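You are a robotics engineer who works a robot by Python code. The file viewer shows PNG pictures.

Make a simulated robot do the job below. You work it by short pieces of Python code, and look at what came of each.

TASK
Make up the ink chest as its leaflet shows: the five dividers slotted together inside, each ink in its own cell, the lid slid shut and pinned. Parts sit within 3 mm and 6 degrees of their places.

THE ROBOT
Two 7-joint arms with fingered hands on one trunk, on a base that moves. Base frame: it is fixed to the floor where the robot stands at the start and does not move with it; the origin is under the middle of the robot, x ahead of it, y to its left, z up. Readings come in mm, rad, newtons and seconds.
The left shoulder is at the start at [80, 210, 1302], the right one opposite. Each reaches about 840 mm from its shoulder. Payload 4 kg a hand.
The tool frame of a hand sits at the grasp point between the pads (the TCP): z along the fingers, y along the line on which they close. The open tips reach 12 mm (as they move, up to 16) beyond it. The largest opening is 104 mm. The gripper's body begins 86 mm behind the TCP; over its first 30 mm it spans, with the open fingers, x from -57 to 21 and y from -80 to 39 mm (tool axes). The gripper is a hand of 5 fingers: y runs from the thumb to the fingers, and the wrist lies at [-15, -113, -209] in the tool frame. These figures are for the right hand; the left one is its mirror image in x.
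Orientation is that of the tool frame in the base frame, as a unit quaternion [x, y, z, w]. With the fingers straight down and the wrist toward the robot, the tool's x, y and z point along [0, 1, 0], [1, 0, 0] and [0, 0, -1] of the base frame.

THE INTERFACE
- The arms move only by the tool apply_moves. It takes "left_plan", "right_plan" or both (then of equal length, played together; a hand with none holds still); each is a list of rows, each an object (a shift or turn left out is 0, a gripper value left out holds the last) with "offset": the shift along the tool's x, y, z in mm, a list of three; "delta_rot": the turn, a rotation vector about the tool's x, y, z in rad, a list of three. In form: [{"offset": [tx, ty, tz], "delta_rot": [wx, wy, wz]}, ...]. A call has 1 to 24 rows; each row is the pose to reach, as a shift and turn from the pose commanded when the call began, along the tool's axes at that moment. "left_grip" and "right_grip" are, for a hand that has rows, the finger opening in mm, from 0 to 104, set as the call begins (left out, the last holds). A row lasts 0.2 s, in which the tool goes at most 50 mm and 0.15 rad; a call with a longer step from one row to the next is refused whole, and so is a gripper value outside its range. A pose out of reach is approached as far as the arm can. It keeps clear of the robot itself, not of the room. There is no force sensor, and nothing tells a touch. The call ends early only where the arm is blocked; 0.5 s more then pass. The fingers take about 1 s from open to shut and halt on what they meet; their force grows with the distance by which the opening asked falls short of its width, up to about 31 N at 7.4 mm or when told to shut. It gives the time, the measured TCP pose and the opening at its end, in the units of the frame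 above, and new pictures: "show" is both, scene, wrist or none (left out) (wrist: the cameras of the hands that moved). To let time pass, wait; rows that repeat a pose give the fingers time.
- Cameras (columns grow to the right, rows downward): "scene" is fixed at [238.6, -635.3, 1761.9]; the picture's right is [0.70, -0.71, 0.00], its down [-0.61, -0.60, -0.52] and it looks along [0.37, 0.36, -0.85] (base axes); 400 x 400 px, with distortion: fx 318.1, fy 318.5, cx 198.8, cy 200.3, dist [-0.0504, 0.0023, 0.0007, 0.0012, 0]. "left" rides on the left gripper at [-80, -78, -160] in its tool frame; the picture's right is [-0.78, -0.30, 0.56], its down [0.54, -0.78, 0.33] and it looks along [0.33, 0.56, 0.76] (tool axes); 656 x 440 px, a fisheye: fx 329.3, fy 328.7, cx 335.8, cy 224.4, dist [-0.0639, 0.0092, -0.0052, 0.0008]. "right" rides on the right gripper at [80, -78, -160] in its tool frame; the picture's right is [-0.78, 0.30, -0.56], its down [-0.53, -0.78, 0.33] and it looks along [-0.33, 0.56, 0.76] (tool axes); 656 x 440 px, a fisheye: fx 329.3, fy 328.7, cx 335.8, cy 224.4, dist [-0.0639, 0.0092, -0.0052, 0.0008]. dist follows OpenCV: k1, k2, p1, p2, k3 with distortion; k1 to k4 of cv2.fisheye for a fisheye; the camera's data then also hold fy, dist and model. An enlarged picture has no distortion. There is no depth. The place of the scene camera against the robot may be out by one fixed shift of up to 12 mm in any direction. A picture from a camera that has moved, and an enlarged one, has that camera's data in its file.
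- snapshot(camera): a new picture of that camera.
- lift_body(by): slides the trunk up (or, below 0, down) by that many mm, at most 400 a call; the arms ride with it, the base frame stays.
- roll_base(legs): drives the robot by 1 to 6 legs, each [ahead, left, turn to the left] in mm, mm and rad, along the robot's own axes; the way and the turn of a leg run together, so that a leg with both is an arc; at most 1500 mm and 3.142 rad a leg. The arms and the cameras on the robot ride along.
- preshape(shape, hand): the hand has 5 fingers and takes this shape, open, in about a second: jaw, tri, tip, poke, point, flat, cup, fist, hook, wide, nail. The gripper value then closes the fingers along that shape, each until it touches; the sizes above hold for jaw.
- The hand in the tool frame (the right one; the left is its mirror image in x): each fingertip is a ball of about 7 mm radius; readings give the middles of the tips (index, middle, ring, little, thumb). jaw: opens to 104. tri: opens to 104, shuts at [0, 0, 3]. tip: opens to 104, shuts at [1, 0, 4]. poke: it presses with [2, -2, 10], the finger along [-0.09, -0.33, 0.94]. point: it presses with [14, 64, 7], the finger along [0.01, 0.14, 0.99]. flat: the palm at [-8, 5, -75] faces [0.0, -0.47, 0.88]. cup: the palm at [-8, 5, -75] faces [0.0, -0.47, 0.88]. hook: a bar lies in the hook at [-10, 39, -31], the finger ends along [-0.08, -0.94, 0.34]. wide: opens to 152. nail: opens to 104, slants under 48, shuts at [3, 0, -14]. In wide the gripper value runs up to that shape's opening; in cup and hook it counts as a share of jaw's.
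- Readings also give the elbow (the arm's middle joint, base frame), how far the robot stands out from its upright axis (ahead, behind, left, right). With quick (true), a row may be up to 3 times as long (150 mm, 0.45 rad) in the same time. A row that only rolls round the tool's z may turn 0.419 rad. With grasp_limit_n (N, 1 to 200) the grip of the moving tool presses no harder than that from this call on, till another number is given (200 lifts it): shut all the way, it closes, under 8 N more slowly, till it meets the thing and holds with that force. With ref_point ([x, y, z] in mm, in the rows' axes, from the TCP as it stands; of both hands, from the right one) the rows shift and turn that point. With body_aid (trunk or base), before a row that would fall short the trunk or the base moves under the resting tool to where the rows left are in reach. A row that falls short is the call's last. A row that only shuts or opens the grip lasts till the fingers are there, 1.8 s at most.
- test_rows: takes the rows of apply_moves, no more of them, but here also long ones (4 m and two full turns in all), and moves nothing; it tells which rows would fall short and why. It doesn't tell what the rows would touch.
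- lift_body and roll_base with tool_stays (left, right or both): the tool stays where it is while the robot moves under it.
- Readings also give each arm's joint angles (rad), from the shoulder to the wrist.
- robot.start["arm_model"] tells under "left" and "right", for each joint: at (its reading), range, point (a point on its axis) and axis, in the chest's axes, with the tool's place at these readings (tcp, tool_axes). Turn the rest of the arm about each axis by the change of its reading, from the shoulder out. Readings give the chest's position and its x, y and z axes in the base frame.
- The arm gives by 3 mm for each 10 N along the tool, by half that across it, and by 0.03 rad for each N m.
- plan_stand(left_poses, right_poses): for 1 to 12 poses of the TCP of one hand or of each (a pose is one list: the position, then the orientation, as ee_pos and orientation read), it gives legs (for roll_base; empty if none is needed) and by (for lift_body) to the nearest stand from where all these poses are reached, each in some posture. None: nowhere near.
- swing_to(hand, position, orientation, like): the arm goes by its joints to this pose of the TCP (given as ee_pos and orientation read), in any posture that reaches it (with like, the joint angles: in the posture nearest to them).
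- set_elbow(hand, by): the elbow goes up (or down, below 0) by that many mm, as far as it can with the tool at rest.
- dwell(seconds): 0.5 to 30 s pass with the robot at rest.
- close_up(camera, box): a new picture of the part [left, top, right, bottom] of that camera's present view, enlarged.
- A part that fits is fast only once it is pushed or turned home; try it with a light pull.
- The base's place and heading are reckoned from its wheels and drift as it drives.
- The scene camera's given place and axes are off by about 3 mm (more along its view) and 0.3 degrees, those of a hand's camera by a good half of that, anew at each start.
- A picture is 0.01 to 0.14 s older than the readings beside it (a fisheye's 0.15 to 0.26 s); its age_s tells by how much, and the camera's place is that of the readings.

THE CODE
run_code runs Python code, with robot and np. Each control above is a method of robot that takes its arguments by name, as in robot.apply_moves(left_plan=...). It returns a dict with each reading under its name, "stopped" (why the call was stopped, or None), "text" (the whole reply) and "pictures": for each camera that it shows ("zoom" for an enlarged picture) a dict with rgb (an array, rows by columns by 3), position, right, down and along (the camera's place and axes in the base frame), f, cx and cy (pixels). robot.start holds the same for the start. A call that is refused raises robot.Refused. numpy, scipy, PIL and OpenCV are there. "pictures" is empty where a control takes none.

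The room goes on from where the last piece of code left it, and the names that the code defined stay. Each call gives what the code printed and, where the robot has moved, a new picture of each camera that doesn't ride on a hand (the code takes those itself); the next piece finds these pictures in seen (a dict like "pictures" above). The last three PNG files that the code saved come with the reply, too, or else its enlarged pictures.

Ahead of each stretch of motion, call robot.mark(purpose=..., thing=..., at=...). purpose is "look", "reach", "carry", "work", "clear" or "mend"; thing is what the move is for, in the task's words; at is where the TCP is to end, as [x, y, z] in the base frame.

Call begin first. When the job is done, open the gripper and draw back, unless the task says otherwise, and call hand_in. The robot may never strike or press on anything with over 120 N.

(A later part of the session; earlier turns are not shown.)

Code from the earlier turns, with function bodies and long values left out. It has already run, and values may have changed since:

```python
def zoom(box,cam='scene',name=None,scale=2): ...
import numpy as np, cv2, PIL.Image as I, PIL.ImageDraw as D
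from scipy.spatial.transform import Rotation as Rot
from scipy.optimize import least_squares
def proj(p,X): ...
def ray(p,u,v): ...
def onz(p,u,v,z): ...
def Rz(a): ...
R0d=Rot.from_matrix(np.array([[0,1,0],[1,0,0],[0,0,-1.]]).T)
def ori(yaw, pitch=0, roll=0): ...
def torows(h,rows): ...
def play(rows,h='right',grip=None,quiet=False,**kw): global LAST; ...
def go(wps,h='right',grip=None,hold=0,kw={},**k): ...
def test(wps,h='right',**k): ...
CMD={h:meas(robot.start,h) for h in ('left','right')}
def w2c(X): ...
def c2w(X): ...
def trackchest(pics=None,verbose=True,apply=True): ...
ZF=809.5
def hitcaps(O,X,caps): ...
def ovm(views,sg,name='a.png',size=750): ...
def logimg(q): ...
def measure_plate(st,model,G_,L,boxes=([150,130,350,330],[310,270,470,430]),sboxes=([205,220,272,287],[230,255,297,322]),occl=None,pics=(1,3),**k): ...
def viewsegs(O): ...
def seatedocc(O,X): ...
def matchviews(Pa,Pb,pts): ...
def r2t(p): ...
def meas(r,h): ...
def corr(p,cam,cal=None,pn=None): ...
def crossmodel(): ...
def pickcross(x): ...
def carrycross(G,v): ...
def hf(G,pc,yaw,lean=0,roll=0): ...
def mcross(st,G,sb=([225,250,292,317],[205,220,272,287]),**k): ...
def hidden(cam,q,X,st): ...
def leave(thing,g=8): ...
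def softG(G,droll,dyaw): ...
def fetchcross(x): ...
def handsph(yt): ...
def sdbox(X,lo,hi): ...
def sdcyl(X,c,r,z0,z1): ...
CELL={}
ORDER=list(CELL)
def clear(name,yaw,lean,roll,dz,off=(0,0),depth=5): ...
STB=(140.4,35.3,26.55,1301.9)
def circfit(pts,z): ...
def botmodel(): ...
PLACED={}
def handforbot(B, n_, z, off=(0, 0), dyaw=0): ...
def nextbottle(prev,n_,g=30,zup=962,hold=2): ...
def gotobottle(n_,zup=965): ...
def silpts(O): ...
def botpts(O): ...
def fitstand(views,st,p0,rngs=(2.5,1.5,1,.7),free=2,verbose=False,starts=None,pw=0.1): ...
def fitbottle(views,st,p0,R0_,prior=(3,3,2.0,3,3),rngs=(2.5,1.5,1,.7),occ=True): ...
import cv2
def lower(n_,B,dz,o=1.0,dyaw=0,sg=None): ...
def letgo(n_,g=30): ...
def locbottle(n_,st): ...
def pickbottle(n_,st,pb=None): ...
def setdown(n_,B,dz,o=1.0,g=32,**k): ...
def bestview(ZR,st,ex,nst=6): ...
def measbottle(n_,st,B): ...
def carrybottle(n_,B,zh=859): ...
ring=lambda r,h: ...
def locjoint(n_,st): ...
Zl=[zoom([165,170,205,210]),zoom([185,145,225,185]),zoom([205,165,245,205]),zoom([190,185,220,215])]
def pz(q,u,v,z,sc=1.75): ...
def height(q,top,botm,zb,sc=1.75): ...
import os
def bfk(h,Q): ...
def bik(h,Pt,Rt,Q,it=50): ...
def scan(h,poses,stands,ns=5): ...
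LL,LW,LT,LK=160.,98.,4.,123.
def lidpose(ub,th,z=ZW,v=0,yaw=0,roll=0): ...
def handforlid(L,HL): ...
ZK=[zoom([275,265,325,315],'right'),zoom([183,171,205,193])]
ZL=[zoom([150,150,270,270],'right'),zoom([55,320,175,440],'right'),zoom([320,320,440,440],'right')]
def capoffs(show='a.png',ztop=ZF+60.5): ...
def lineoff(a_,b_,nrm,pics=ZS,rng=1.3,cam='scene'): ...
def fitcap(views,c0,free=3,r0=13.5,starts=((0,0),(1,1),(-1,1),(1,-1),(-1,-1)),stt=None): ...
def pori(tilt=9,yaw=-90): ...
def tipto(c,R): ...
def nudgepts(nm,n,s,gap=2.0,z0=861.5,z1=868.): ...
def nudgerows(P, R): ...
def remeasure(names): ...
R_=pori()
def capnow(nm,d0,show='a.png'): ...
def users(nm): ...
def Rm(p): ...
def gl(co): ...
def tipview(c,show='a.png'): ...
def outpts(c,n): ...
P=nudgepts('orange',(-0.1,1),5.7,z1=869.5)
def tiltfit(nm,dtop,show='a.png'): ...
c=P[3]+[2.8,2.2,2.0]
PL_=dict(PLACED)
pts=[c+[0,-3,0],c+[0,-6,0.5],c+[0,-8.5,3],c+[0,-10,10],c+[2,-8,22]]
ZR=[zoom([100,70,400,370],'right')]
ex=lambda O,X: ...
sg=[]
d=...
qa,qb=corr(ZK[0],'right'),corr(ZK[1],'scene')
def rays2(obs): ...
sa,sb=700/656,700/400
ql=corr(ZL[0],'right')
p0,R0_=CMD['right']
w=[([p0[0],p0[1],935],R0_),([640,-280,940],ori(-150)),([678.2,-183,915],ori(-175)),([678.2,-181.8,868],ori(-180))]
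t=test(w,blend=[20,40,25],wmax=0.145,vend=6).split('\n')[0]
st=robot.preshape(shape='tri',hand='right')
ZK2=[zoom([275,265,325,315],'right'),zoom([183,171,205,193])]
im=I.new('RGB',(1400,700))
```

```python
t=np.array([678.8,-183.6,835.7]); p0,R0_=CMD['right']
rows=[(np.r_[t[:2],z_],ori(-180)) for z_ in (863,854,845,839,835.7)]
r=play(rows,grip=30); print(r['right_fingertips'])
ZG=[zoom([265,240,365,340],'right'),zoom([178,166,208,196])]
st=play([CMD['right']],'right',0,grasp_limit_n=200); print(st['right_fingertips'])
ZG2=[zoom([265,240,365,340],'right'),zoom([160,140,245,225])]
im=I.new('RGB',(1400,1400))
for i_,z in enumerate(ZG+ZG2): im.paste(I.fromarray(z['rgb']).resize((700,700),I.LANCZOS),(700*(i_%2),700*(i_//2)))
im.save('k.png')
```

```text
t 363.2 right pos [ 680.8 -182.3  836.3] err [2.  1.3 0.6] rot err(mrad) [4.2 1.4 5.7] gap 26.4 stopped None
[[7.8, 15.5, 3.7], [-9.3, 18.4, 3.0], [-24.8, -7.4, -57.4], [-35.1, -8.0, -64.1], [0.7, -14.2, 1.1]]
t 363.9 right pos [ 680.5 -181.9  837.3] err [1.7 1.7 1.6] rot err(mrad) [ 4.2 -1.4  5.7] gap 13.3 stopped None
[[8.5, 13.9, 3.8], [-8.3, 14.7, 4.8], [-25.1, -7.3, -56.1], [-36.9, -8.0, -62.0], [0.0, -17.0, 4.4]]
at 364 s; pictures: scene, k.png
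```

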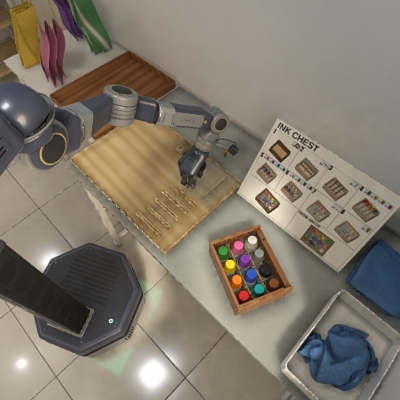

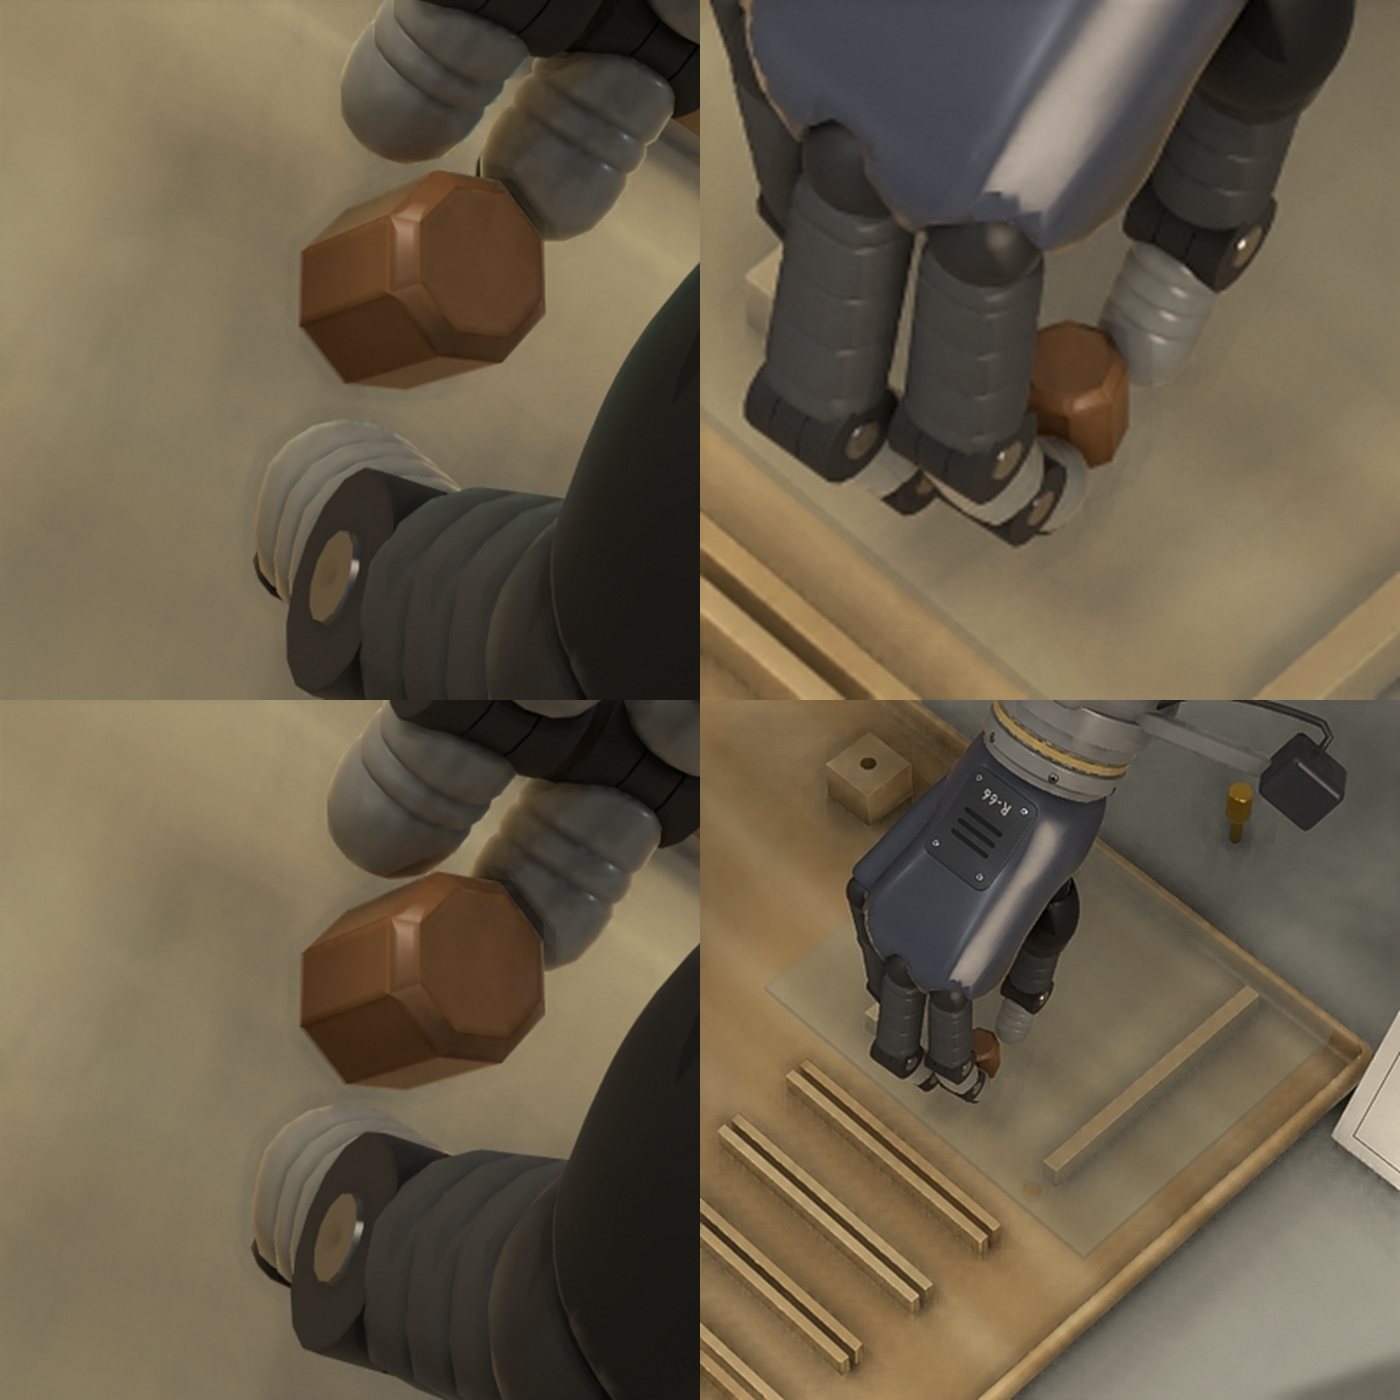

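```python
t=np.array([677.8,-183.8,838.4])
st=play([(t,ori(-180))]*2); print(st['right_fingertips'])
ZG2=[zoom([265,240,365,340],'right'),zoom([178,166,208,196])]
im=I.new('RGB',(1400,700))
for i_,z in enumerate(ZG2): im.paste(I.fromarray(z['rgb']).resize((700,700),I.LANCZOS),(700*(i_%2),700*(i_//2)))
im.save('k.png')
```

```text
t 364.8 right pos [ 676.8 -182.7  838.7] err [-1.   1.1  0.3] rot err(mrad) [7.1 4.2 7.1] gap 7.2 stopped None
[[12.2, 11.6, 4.4], [-8.9, 10.8, 2.3], [-25.6, -7.1, -60.9], [-35.3, -7.1, -65.8], [4.2, -9.6, 1.4]]
at 365 s; pictures: scene, k.png
```

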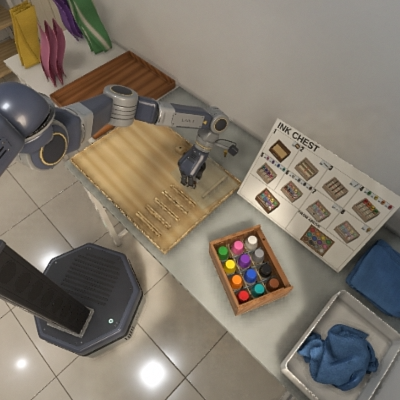

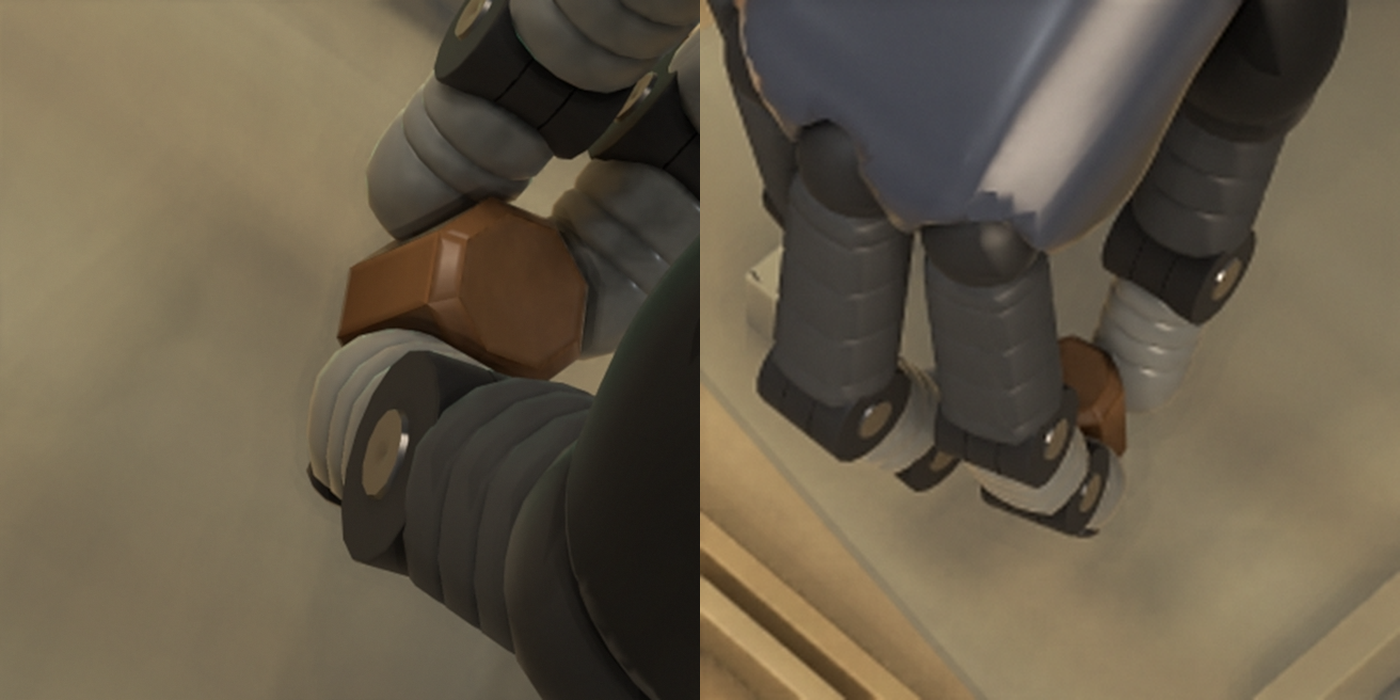

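```python
Zs=zoom([158,140,248,230],'scene'); Zr=zoom([60,130,370,440],'right')
def lidsegs():
    o=np.array([[0,-94],[0,94],[10,98],[160,98],[160,-98],[10,-98],[0,-94.]]); out=[np.c_[o,np.full(7,z_)] for z_ in (0,LT)]
    out.append(ring(4,LT)+[152.2,60.3,0]); aa=np.arange(9)*np.pi/4
    out+=[np.c_[LK+r_*np.cos(aa),r_*np.sin(aa),np.full(9,z_)] for r_,z_ in ((9,LT),(7.2,LT+19))]
    return out
LK=123.3; Lid0=(np.array([677.8+LK,-182.3,819.3]),Rz(180.0))
ovm([('scene',Zs),('right',Zr)],[Lid0[0]+Lid0[1].apply(s_) for s_ in lidsegs()],'a.png',950)
```

```text
at 365 s; pictures: a.png
```

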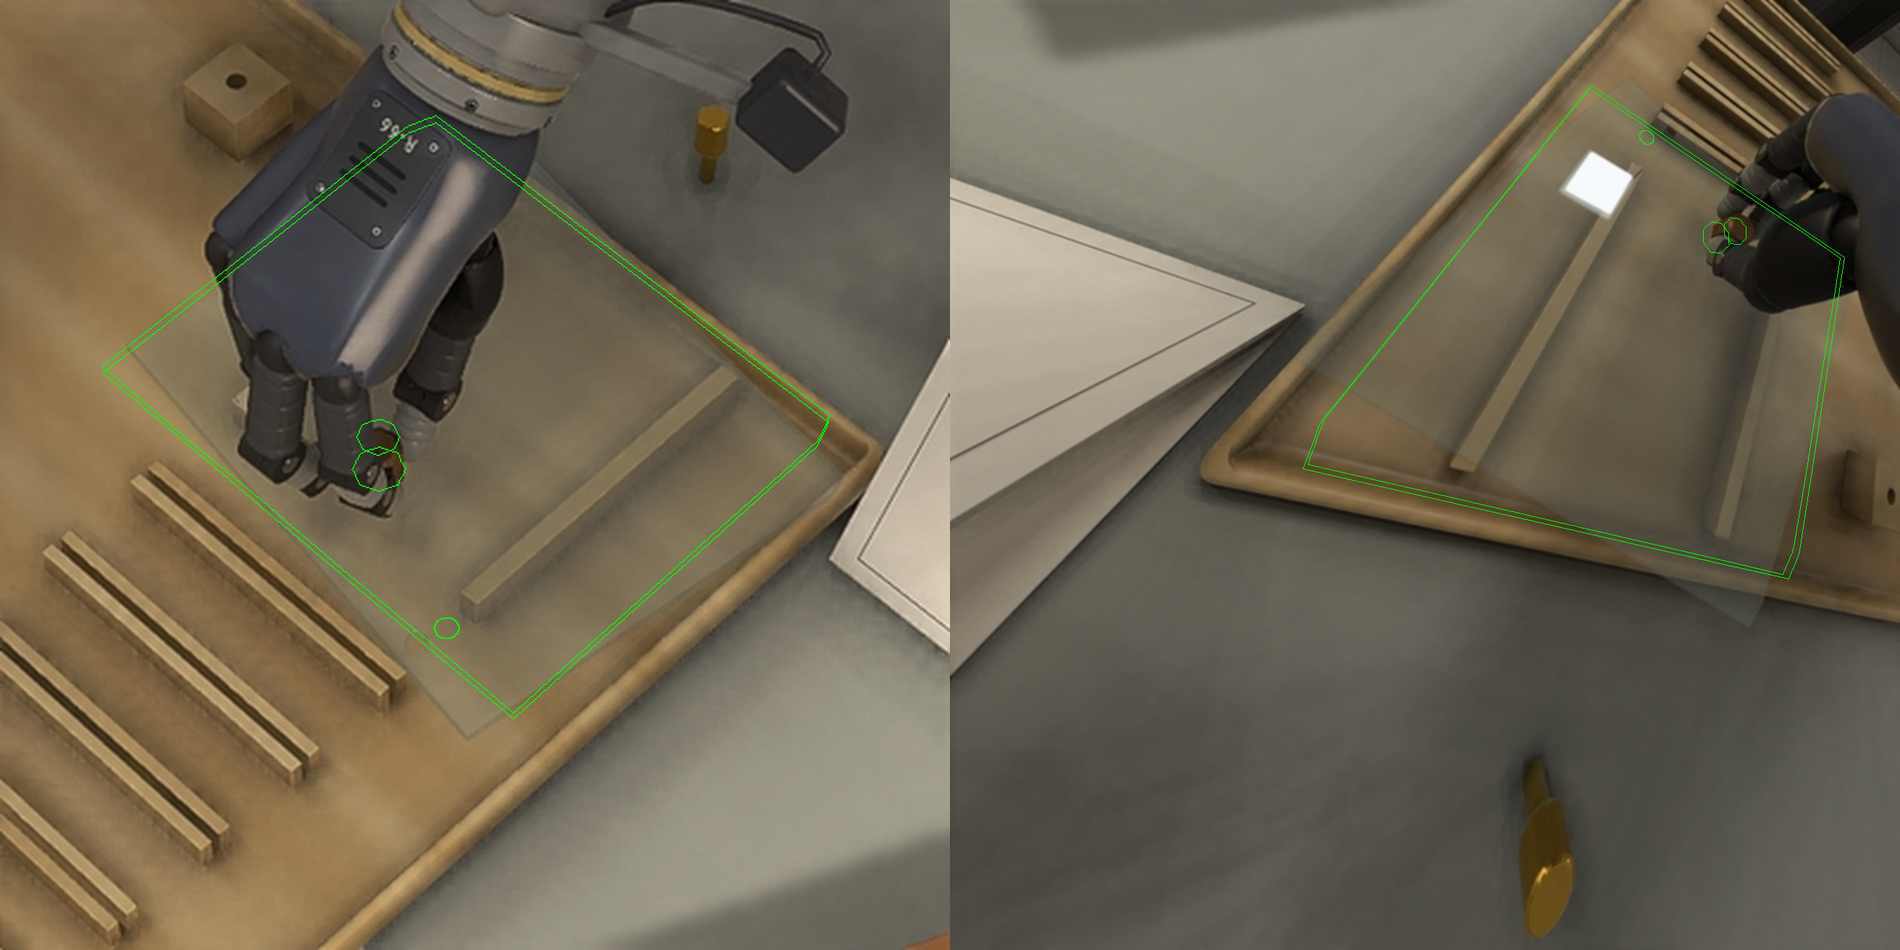

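```python
qs_,qr_=corr(Zs,'scene'),corr(Zr,'right')
print(onz(qs_,469/950*400,740/950*400,819.3),onz(qs_,130/950*400,349/950*400,823.3),onz(qr_,801/950*656,627/950*656,823.3),onz(qr_,681/950*656,79/950*656,823.3))
p0,R0_=CMD['right']
robot.mark(purpose='carry',thing='lid',at=c2w(np.array([194,0,921.])).tolist())
st=play([(p0+[0,0,z_],R0_) for z_ in (4,12,24,38,50,58)]); print(st['right_fingertips'])
Zs=zoom([150,128,250,228],'scene'); Zr=zoom([60,130,370,440],'right')
LA=(np.array([677.8,-182.5,819.3+58])+Rz(169).apply([-LK,0,0]),Rz(169.0))
ovm([('scene',Zs),('right',Zr)],[LA[0]+LA[1].apply(s_) for s_ in lidsegs()],'a.png',950)
z=zoom([265,240,365,340],'right','k.png',1)
```

```text
[ 625.5 -275.9  819.3] [652.9 -85.9 823.3] [ 817.2 -104.8  823.3] [ 622.8 -266.2  823.3]
t 366.5 right pos [ 680.1 -182.7  895.6] err [ 2.3  1.1 -0.8] rot err(mrad) [2.8 2.8 7.1] gap 7.8 stopped None
[[3.1, 9.2, 2.4], [-8.9, 16.1, 5.8], [-25.2, -3.9, -65.5], [-37.3, -5.2, -70.5], [-6.8, -10.3, 0.6]]
at 367 s; pictures: scene, a.png, k.png
```

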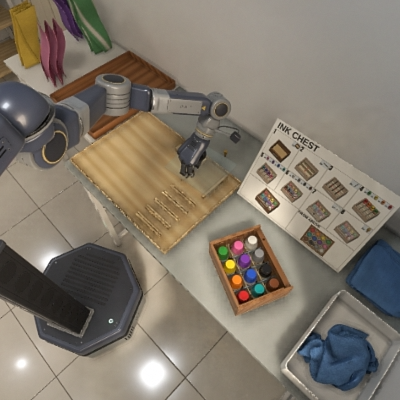

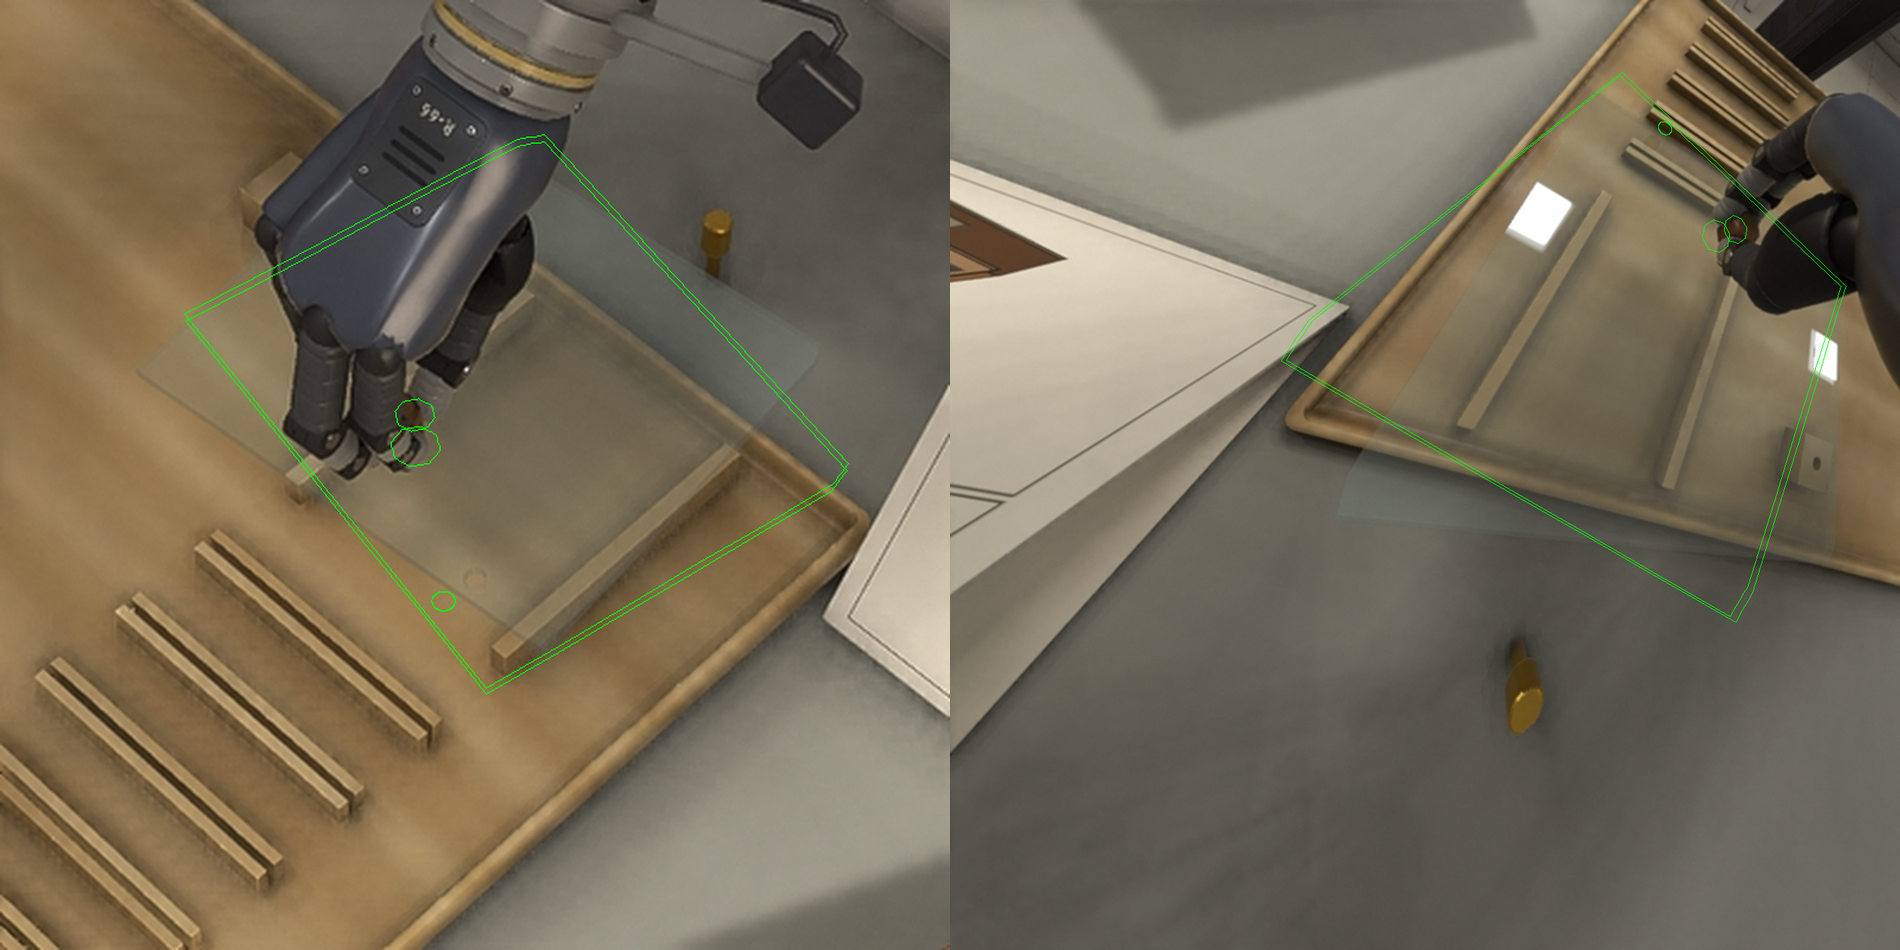

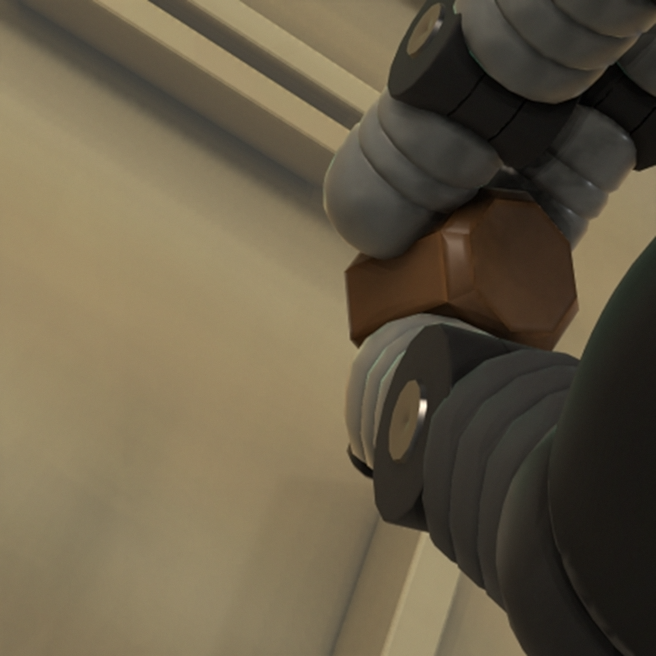

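```python
def fitlid(obs,L,wt=None):
    # obs: (corrected camera, scale, model point, u, v)
    ps=lambda x:(L[0]+x[:3],Rot.from_rotvec(x[3:]/57.3)*L[1])
    def res(x):
        p_,R_=ps(x); out=[]
        for q_,sc,m_,u_,v_ in obs:
            X=p_+R_.apply(m_); out+=list((proj(q_,X[None]).ravel()-[(u_+.5)/sc-.5,(v_+.5)/sc-.5])*np.linalg.norm(X-q_['position'])/q_['f'])
        return np.array(out)
    s_=least_squares(res,np.zeros(6),loss='soft_l1',f_scale=0.7); print('res mm',np.round(np.abs(s_.fun).reshape(-1,2).max(1),1)); return ps(s_.x)
def lidtell(L,yaw0):
    e=(Rz(-yaw0)*L[1]).as_euler('ZYX',degrees=True); print('yaw %.1f tilt(front up) %.1f roll %.1f'%(e[0],-e[1],e[2]),'knob',L[0]+L[1].apply([LK,0,LT+8]),'in hand',CMD['right'][1].inv().apply(L[0]+L[1].apply([LK,0,LT])-CMD['right'][0]))
qs_,qr_=corr(Zs,'scene'),corr(Zr,'right'); s1,s2=950/400,950/656
obs=[(qs_,s1,(160,98,0),527,641),(qs_,s1,(160,-98,2),138,372),(qs_,s1,(152.2,60.3,2),475,579),(qs_,s1,(0,94,3),817,354),(qr_,s2,(160,98,4),644,92),(qr_,s2,(0,94,4),388,514),(qr_,s2,(0,-94,4),884,562)]
LA=fitlid(obs,LA); lidtell(LA,180)
print([np.round(LA[0]+LA[1].apply(c_),1) for c_ in [(0,94,0),(0,-94,0),(160,98,0),(160,-98,0)]])
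ovm([('scene',Zs),('right',Zr)],[LA[0]+LA[1].apply(s_) for s_ in lidsegs()],'a.png',950)
z=zoom([180,155,210,185],'scene','k.png',2)
```

```text
res mm [6.8 2.1 1.9 3.1 0.9 0.6 0.6]
yaw 4.2 tilt(front up) -4.6 roll 1.4 knob [ 674.  -176.6  892.2] in hand [-7.   3.1 12.1]
[array([ 804.3, -261.6,  892.5]), array([790.9, -74.1, 888. ]), array([ 645.5, -277.2,  879.6]), array([631.6, -81.8, 875. ])]
at 367 s; pictures: a.png, k.png
```

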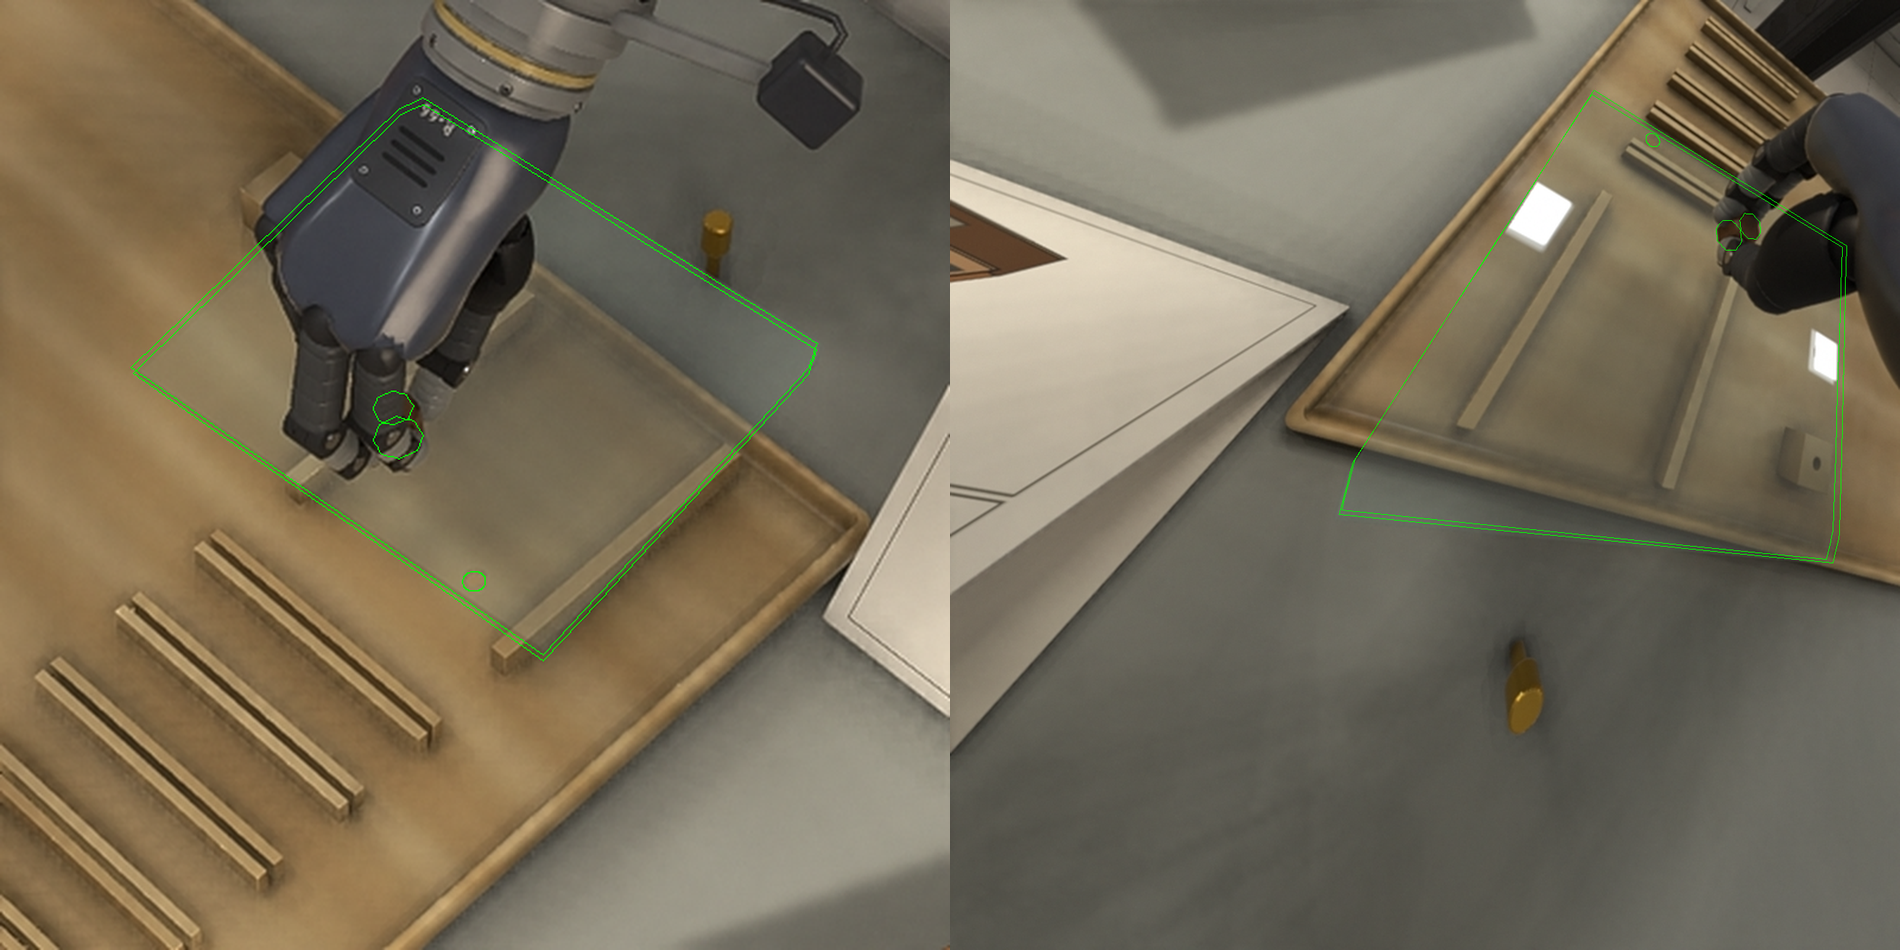

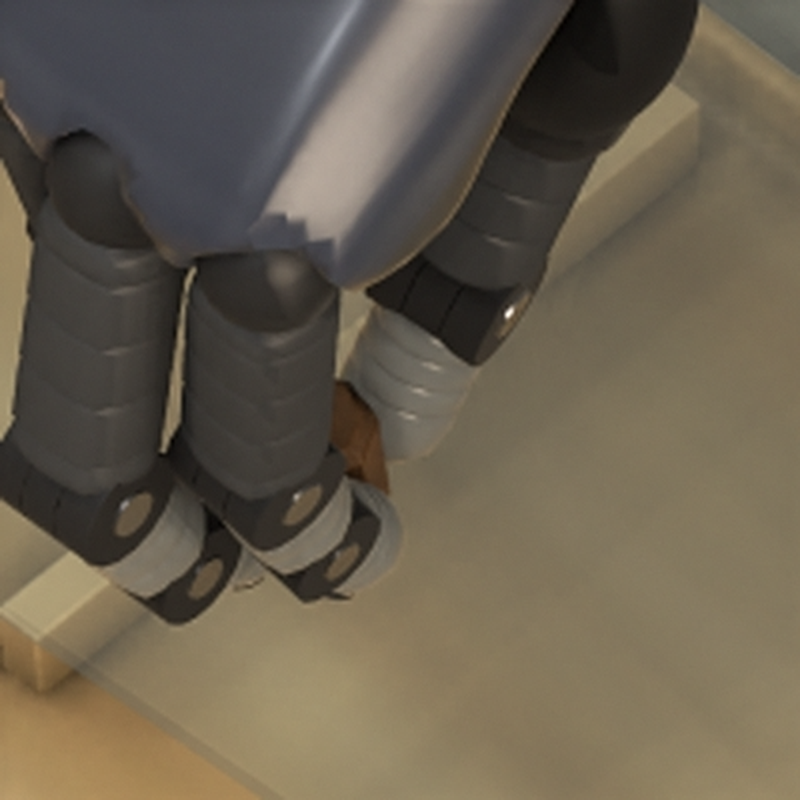

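```python
za=zoom([265,240,365,340],'right'); zb_=Zr
r=robot.dwell(seconds=1.5); print(r['right_fingertips'],r['right_finger_gap']); st=r
zc=zoom([265,240,365,340],'right'); Zr=zoom([60,130,370,440],'right'); Zs=zoom([150,128,250,228],'scene')
gr=lambda z:cv2.cvtColor(z['rgb'],cv2.COLOR_RGB2GRAY).astype(np.float32)
im=I.new('RGB',(1312,656))
for i_,(x_,y_) in enumerate([(za,zc),(zb_,Zr)]): im.paste(I.fromarray(np.clip(128+6*(cv2.GaussianBlur(gr(y_)-gr(x_),(0,0),1.2)),0,255).astype(np.uint8)),(656*i_,0))
im.save('d.png')
```

```text
[[10.2, 7.3, 4.9], [-10.4, -4.8, -1.1], [-25.3, -7.3, -58.1], [-35.6, -8.9, -64.3], [2.0, 2.8, 0.8]] 0.0
at 368 s; pictures: scene, d.png
```

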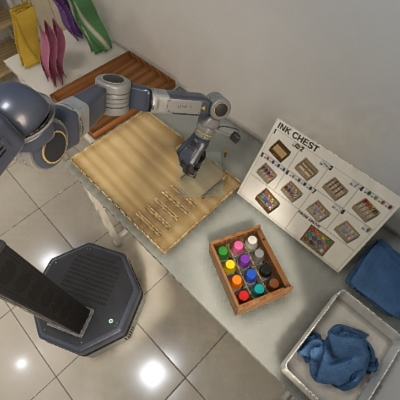

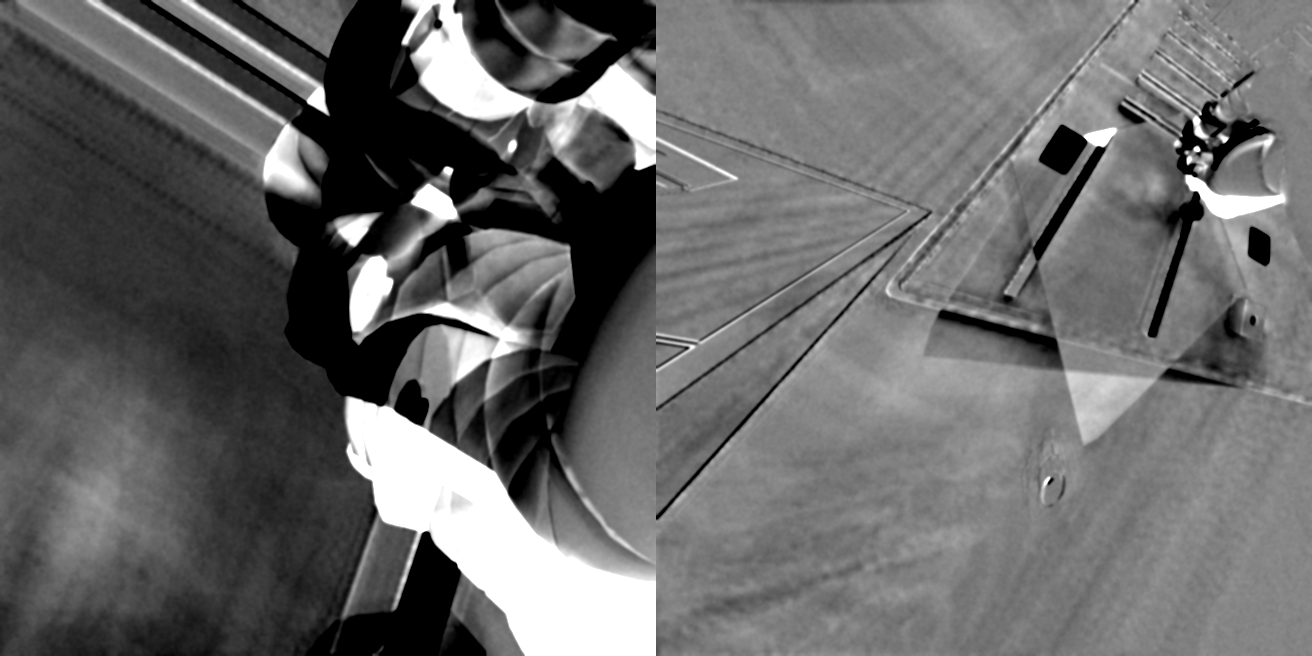

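```python
Zs=zoom([150,128,250,228],'scene'); Zr=zoom([100,130,410,440],'right')
im=I.new('RGB',(1900,950))
for i_,z in enumerate([Zs,Zr]): im.paste(I.fromarray(z['rgb']).resize((950,950),I.LANCZOS),(950*i_,0))
im.save('a.png')
```

```text
at 368 s; pictures: a.png
```

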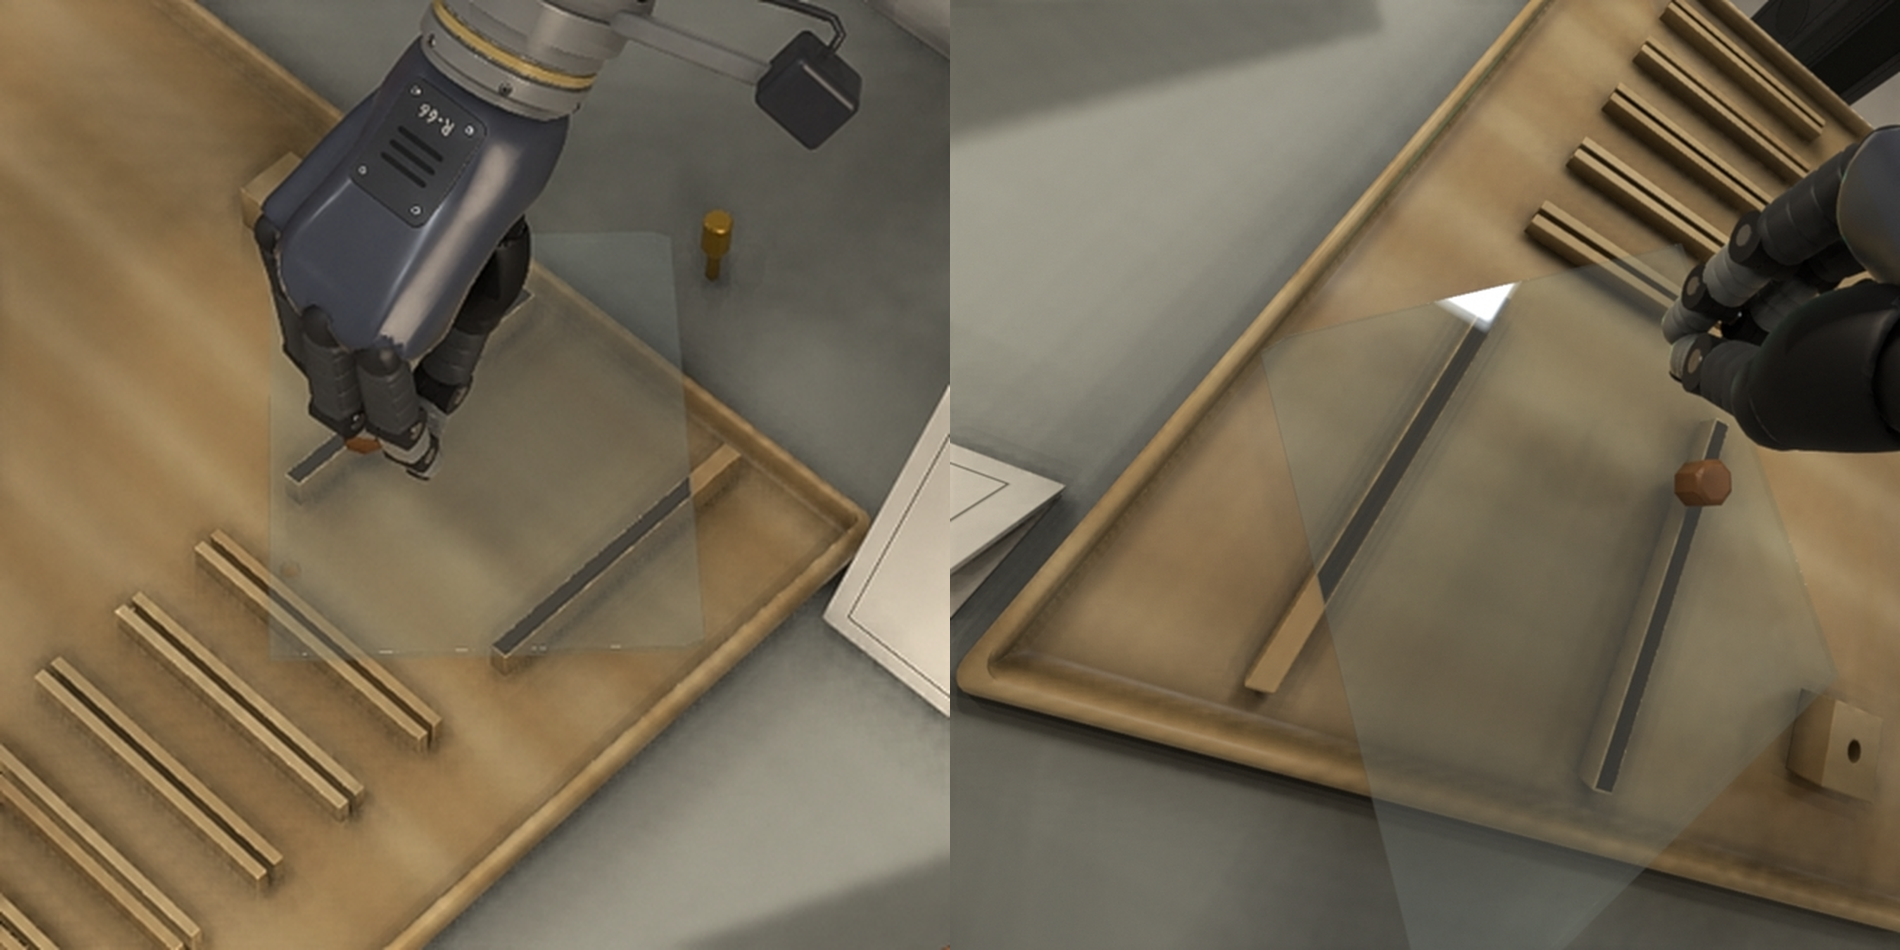

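```python
qs_,qr_=corr(Zs,'scene'),corr(Zr,'right')
obs=[(qs_,s1,(160,98,0),271,661),(qs_,s1,(0,94,2),706,641),(qs_,s1,(0,-94,4),668,234),(qs_,s1,(152.2,60.3,2),290,568),(qr_,s2,(160,98,4),730,244),(qr_,s2,(0,94,4),313,350),(qr_,s2,(LK,0,23),762,484)]
LA=fitlid(obs,(np.array([780,-220,819.3]),Rz(137))); lidtell(LA,0)
Zk=zoom([310,270,370,330],'right')
ovm([('scene',Zs),('right',Zr),('right',Zk)],[LA[0]+LA[1].apply(s_) for s_ in lidsegs()],'a.png',650)
yl=LA[1].as_euler('ZYX',degrees=True)[0]; KN=LA[0]+LA[1].apply([LK,0,0]); KN[2]=838
for off_ in (22.5,-22.5):
    HL=(np.array([LK,0,18.7]),Rz(off_)*R0d); yp=yl+off_-360
    poses=[(KN,ori(yp)),(KN+[0,0,100],ori(yp))]+[handforlid(L_,HL) for L_ in (lidpose(60,15,920),lidpose(80,15,878),lidpose(60,10),lidpose(45,5),lidpose(30,1),lidpose(0,0),lidpose(-77,0))]
    print(off_,yp); print(np.round(scan('right',poses,[STB,STB[:3]+(1230,),STB[:3]+(1180,)])[0]*100))
```

```text
res mm [0.5 0.6 2.7 1.1 0.2 0.7 1.6]
yaw 135.9 tilt(front up) 0.0 roll -0.9 knob [ 696.7 -136.3  833.8] in hand [-47.6 -19.   70.6]
22.5 -201.6135755466083
[[16. 20. 59. 27. 26. 19. 17. 45. 57.]
 [16. 22. 65. 51. 51. 47. 46. 64. 38.]
 [22. 17. 58. 60. 59. 56. 55. 53. 27.]]
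-22.5 -246.6135755466083
[[28. 27. 95. 76. 76. 74. 73. 88. 92.]
 [21. 43. 97. 92. 92. 89. 89. 92. 76.]
 [33. 42. 88. 93. 95. 94. 91. 84. 75.]]
at 368 s; pictures: a.png
```

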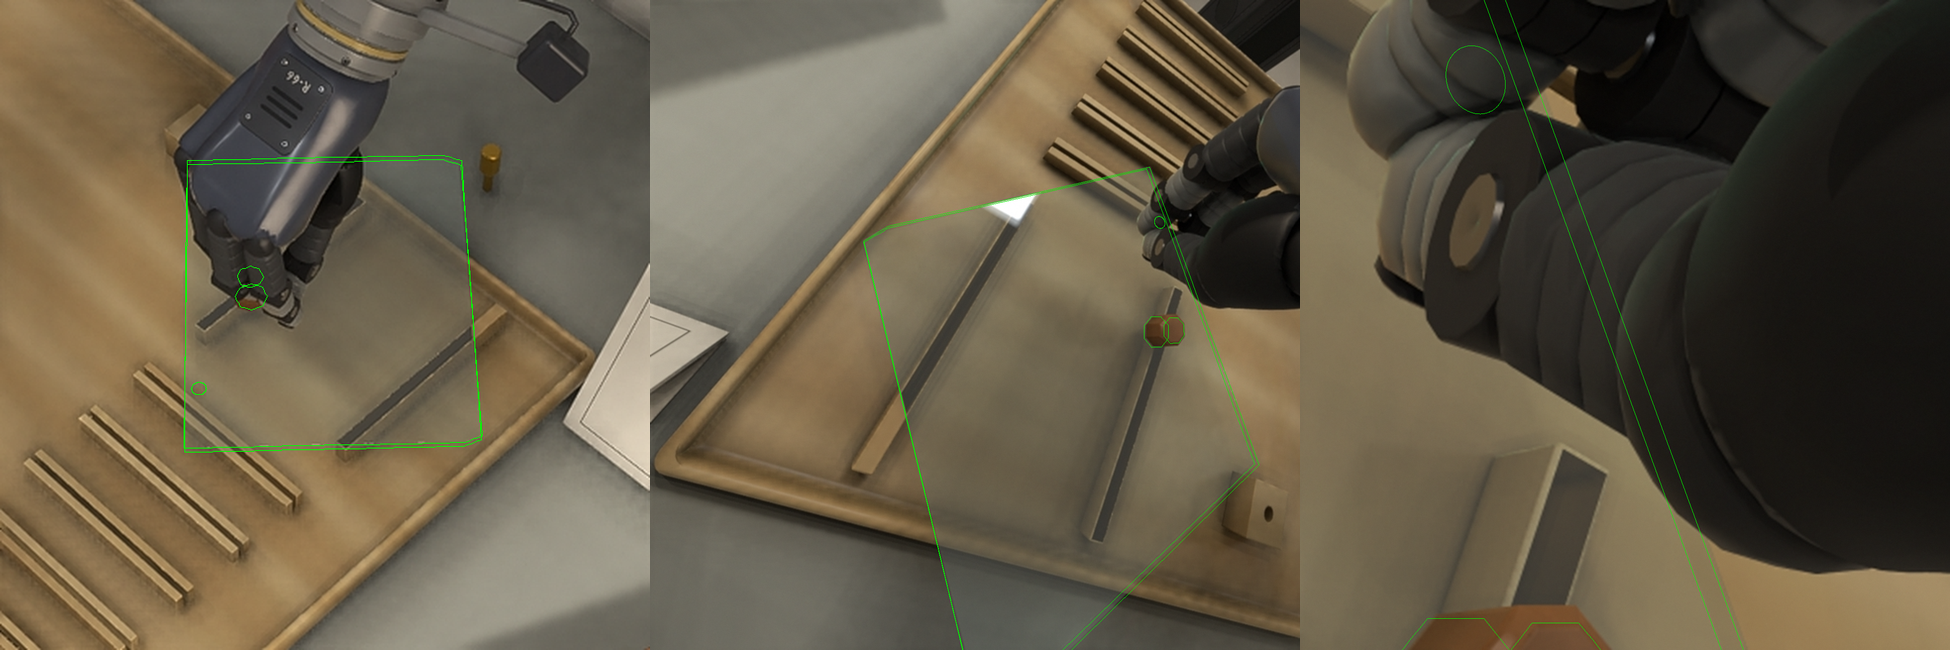

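```python
HL=(np.array([LK,0,18.7]),Rz(22.5)*R0d); yp=yl+22.5-360
seq=[([KN[0],KN[1],870],ori(yp)),(KN,ori(yp)),(KN+[0,0,90],ori(yp)),([680,-220,960],ori(-140)),([665,-350,975],ori(-80)),([690,-500,980],ori(-30))]+[handforlid(L_,HL) for L_ in (lidpose(60,15,915),lidpose(80,15,878),lidpose(60,10),lidpose(45,5),lidpose(30,1),lidpose(0,0),lidpose(-77,0))]
r=robot.test_rows(right_plan=torows('right',[(np.array(a_,float),b_) for a_,b_ in seq])); print(r['text'])
print(st['right_joint angles'],st["right joints allow a turn about the tool's z of"])
```

```text
right hand would fall short: row 1, 2, 3 (row 1: joint 7 at its end (1 is at the shoulder); short by 4.0 mm and 0.035 rad; another posture of the arm reaches the last pose; with body_aid the robot looks for a place from which the rows are in reach)
right fingertips at the last pose, as now bent (base frame): [[617.0, -535.0, 886.0], [604.0, -554.0, 892.0], [602.0, -569.0, 949.0], [600.0, -580.0, 955.0], [613.0, -542.0, 891.0]]
Traceback (most recent call last):
  File "code169", line 4, in <module>
    print(st['right_joint angles'],st["right joints allow a turn about the tool's z of"])
                                   ~~^^^^^^^^^^^^^^^^^^^^^^^^^^^^^^^^^^^^^^^^^^^^^^^^^^^
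KeyError: "right joints allow a turn about the tool's z of"
at 368 s; pictures: scene
```

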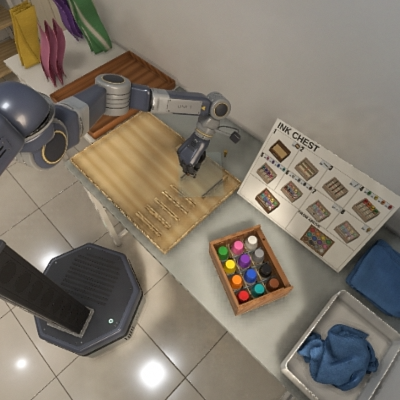

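```python
print(st['right_joint angles'])
for yp_ in (-199,-197,-195):
  for lx,ly in ((0,0),(3,0),(-3,0),(0,3),(0,-3)):
    Rk=ori(yp_)*Rot.from_euler('xy',[lx,ly],degrees=True)
    seq=[(np.array([KN[0],KN[1],868]),Rk),(KN,Rk),(KN+[0,0,60],Rk)]
    t=robot.test_rows(right_plan=torows('right',seq))['text'].split('\n')[0]; print(yp_,lx,ly,t[:120])
m,Qs=scan('right',[(KN,ori(y_)) for y_ in (-190,-195,-201.6)],[STB]); print(m,Qs)
```

```text
[0.093, 1.173, 1.628, 0.881, -1.627, -1.831, 2.574]
-199 0 0 right hand would fall short: row 2 (row 2: joint 7 at its end (1 is at the shoulder); short by 27.0 mm and 0.017 rad; an
-199 3 0 right hand would fall short: row 2 (row 2: joint 7 at its end (1 is at the shoulder); short by 9.0 mm and 0.0 rad; anoth
-199 -3 0 right hand would fall short: row 1, 2, 3 (row 1: joint 7 at its end (1 is at the shoulder); short by 8.0 mm and 0.035 ra
-199 0 3 right hand would fall short: row 1, 2, 3 (row 1: joint 7 at its end (1 is at the shoulder); short by 9.0 mm and 0.052 ra
-199 0 -3 right hand would fall short: row 2 (row 2: joint 7 at its end (1 is at the shoulder); short by 4.0 mm and 0.0 rad; anoth
-197 0 0 right hand would fall short: row 2 (row 2: joint 7 at its end (1 is at the shoulder); short by 22.0 mm and 0.0 rad; anot
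-197 3 0 every row is in reach
-197 -3 0 right hand would fall short: row 1, 2, 3 (row 1: joint 7 at its end (1 is at the shoulder); short by 5.0 mm and 0.017 ra
-197 0 3 right hand would fall short: row 1, 2 (row 1: joint 7 at its end (1 is at the shoulder); short by 4.0 mm and 0.035 rad; 
-197 0 -3 every row is in reach
-195 0 0 right hand would fall short: row 2 (row 2: joint 7 at its end (1 is at the shoulder); short by 9.0 mm and 0.0 rad; anoth
-195 3 0 every row is in reach
-195 -3 0 right hand would fall short: row 2 (row 2: joint 7 at its end (1 is at the shoulder); short by 28.0 mm and 0.017 rad; an
-195 0 3 right hand would fall short: row 2 (row 2: joint 7 at its end (1 is at the shoulder); short by 30.0 mm and 0.017 rad; an
-195 0 -3 every row is in reach
[[0.2 0.2 0.2]] [[[ 0.8  1.  -1.2  0.5  1.2 -1.8 -2.8]
  [ 0.8  1.  -1.1  0.5  1.2 -1.8 -2.7]
  [ 0.8  0.9 -1.   0.5  1.1 -1.9 -2.6]]]
at 368 s; pictures: scene
```

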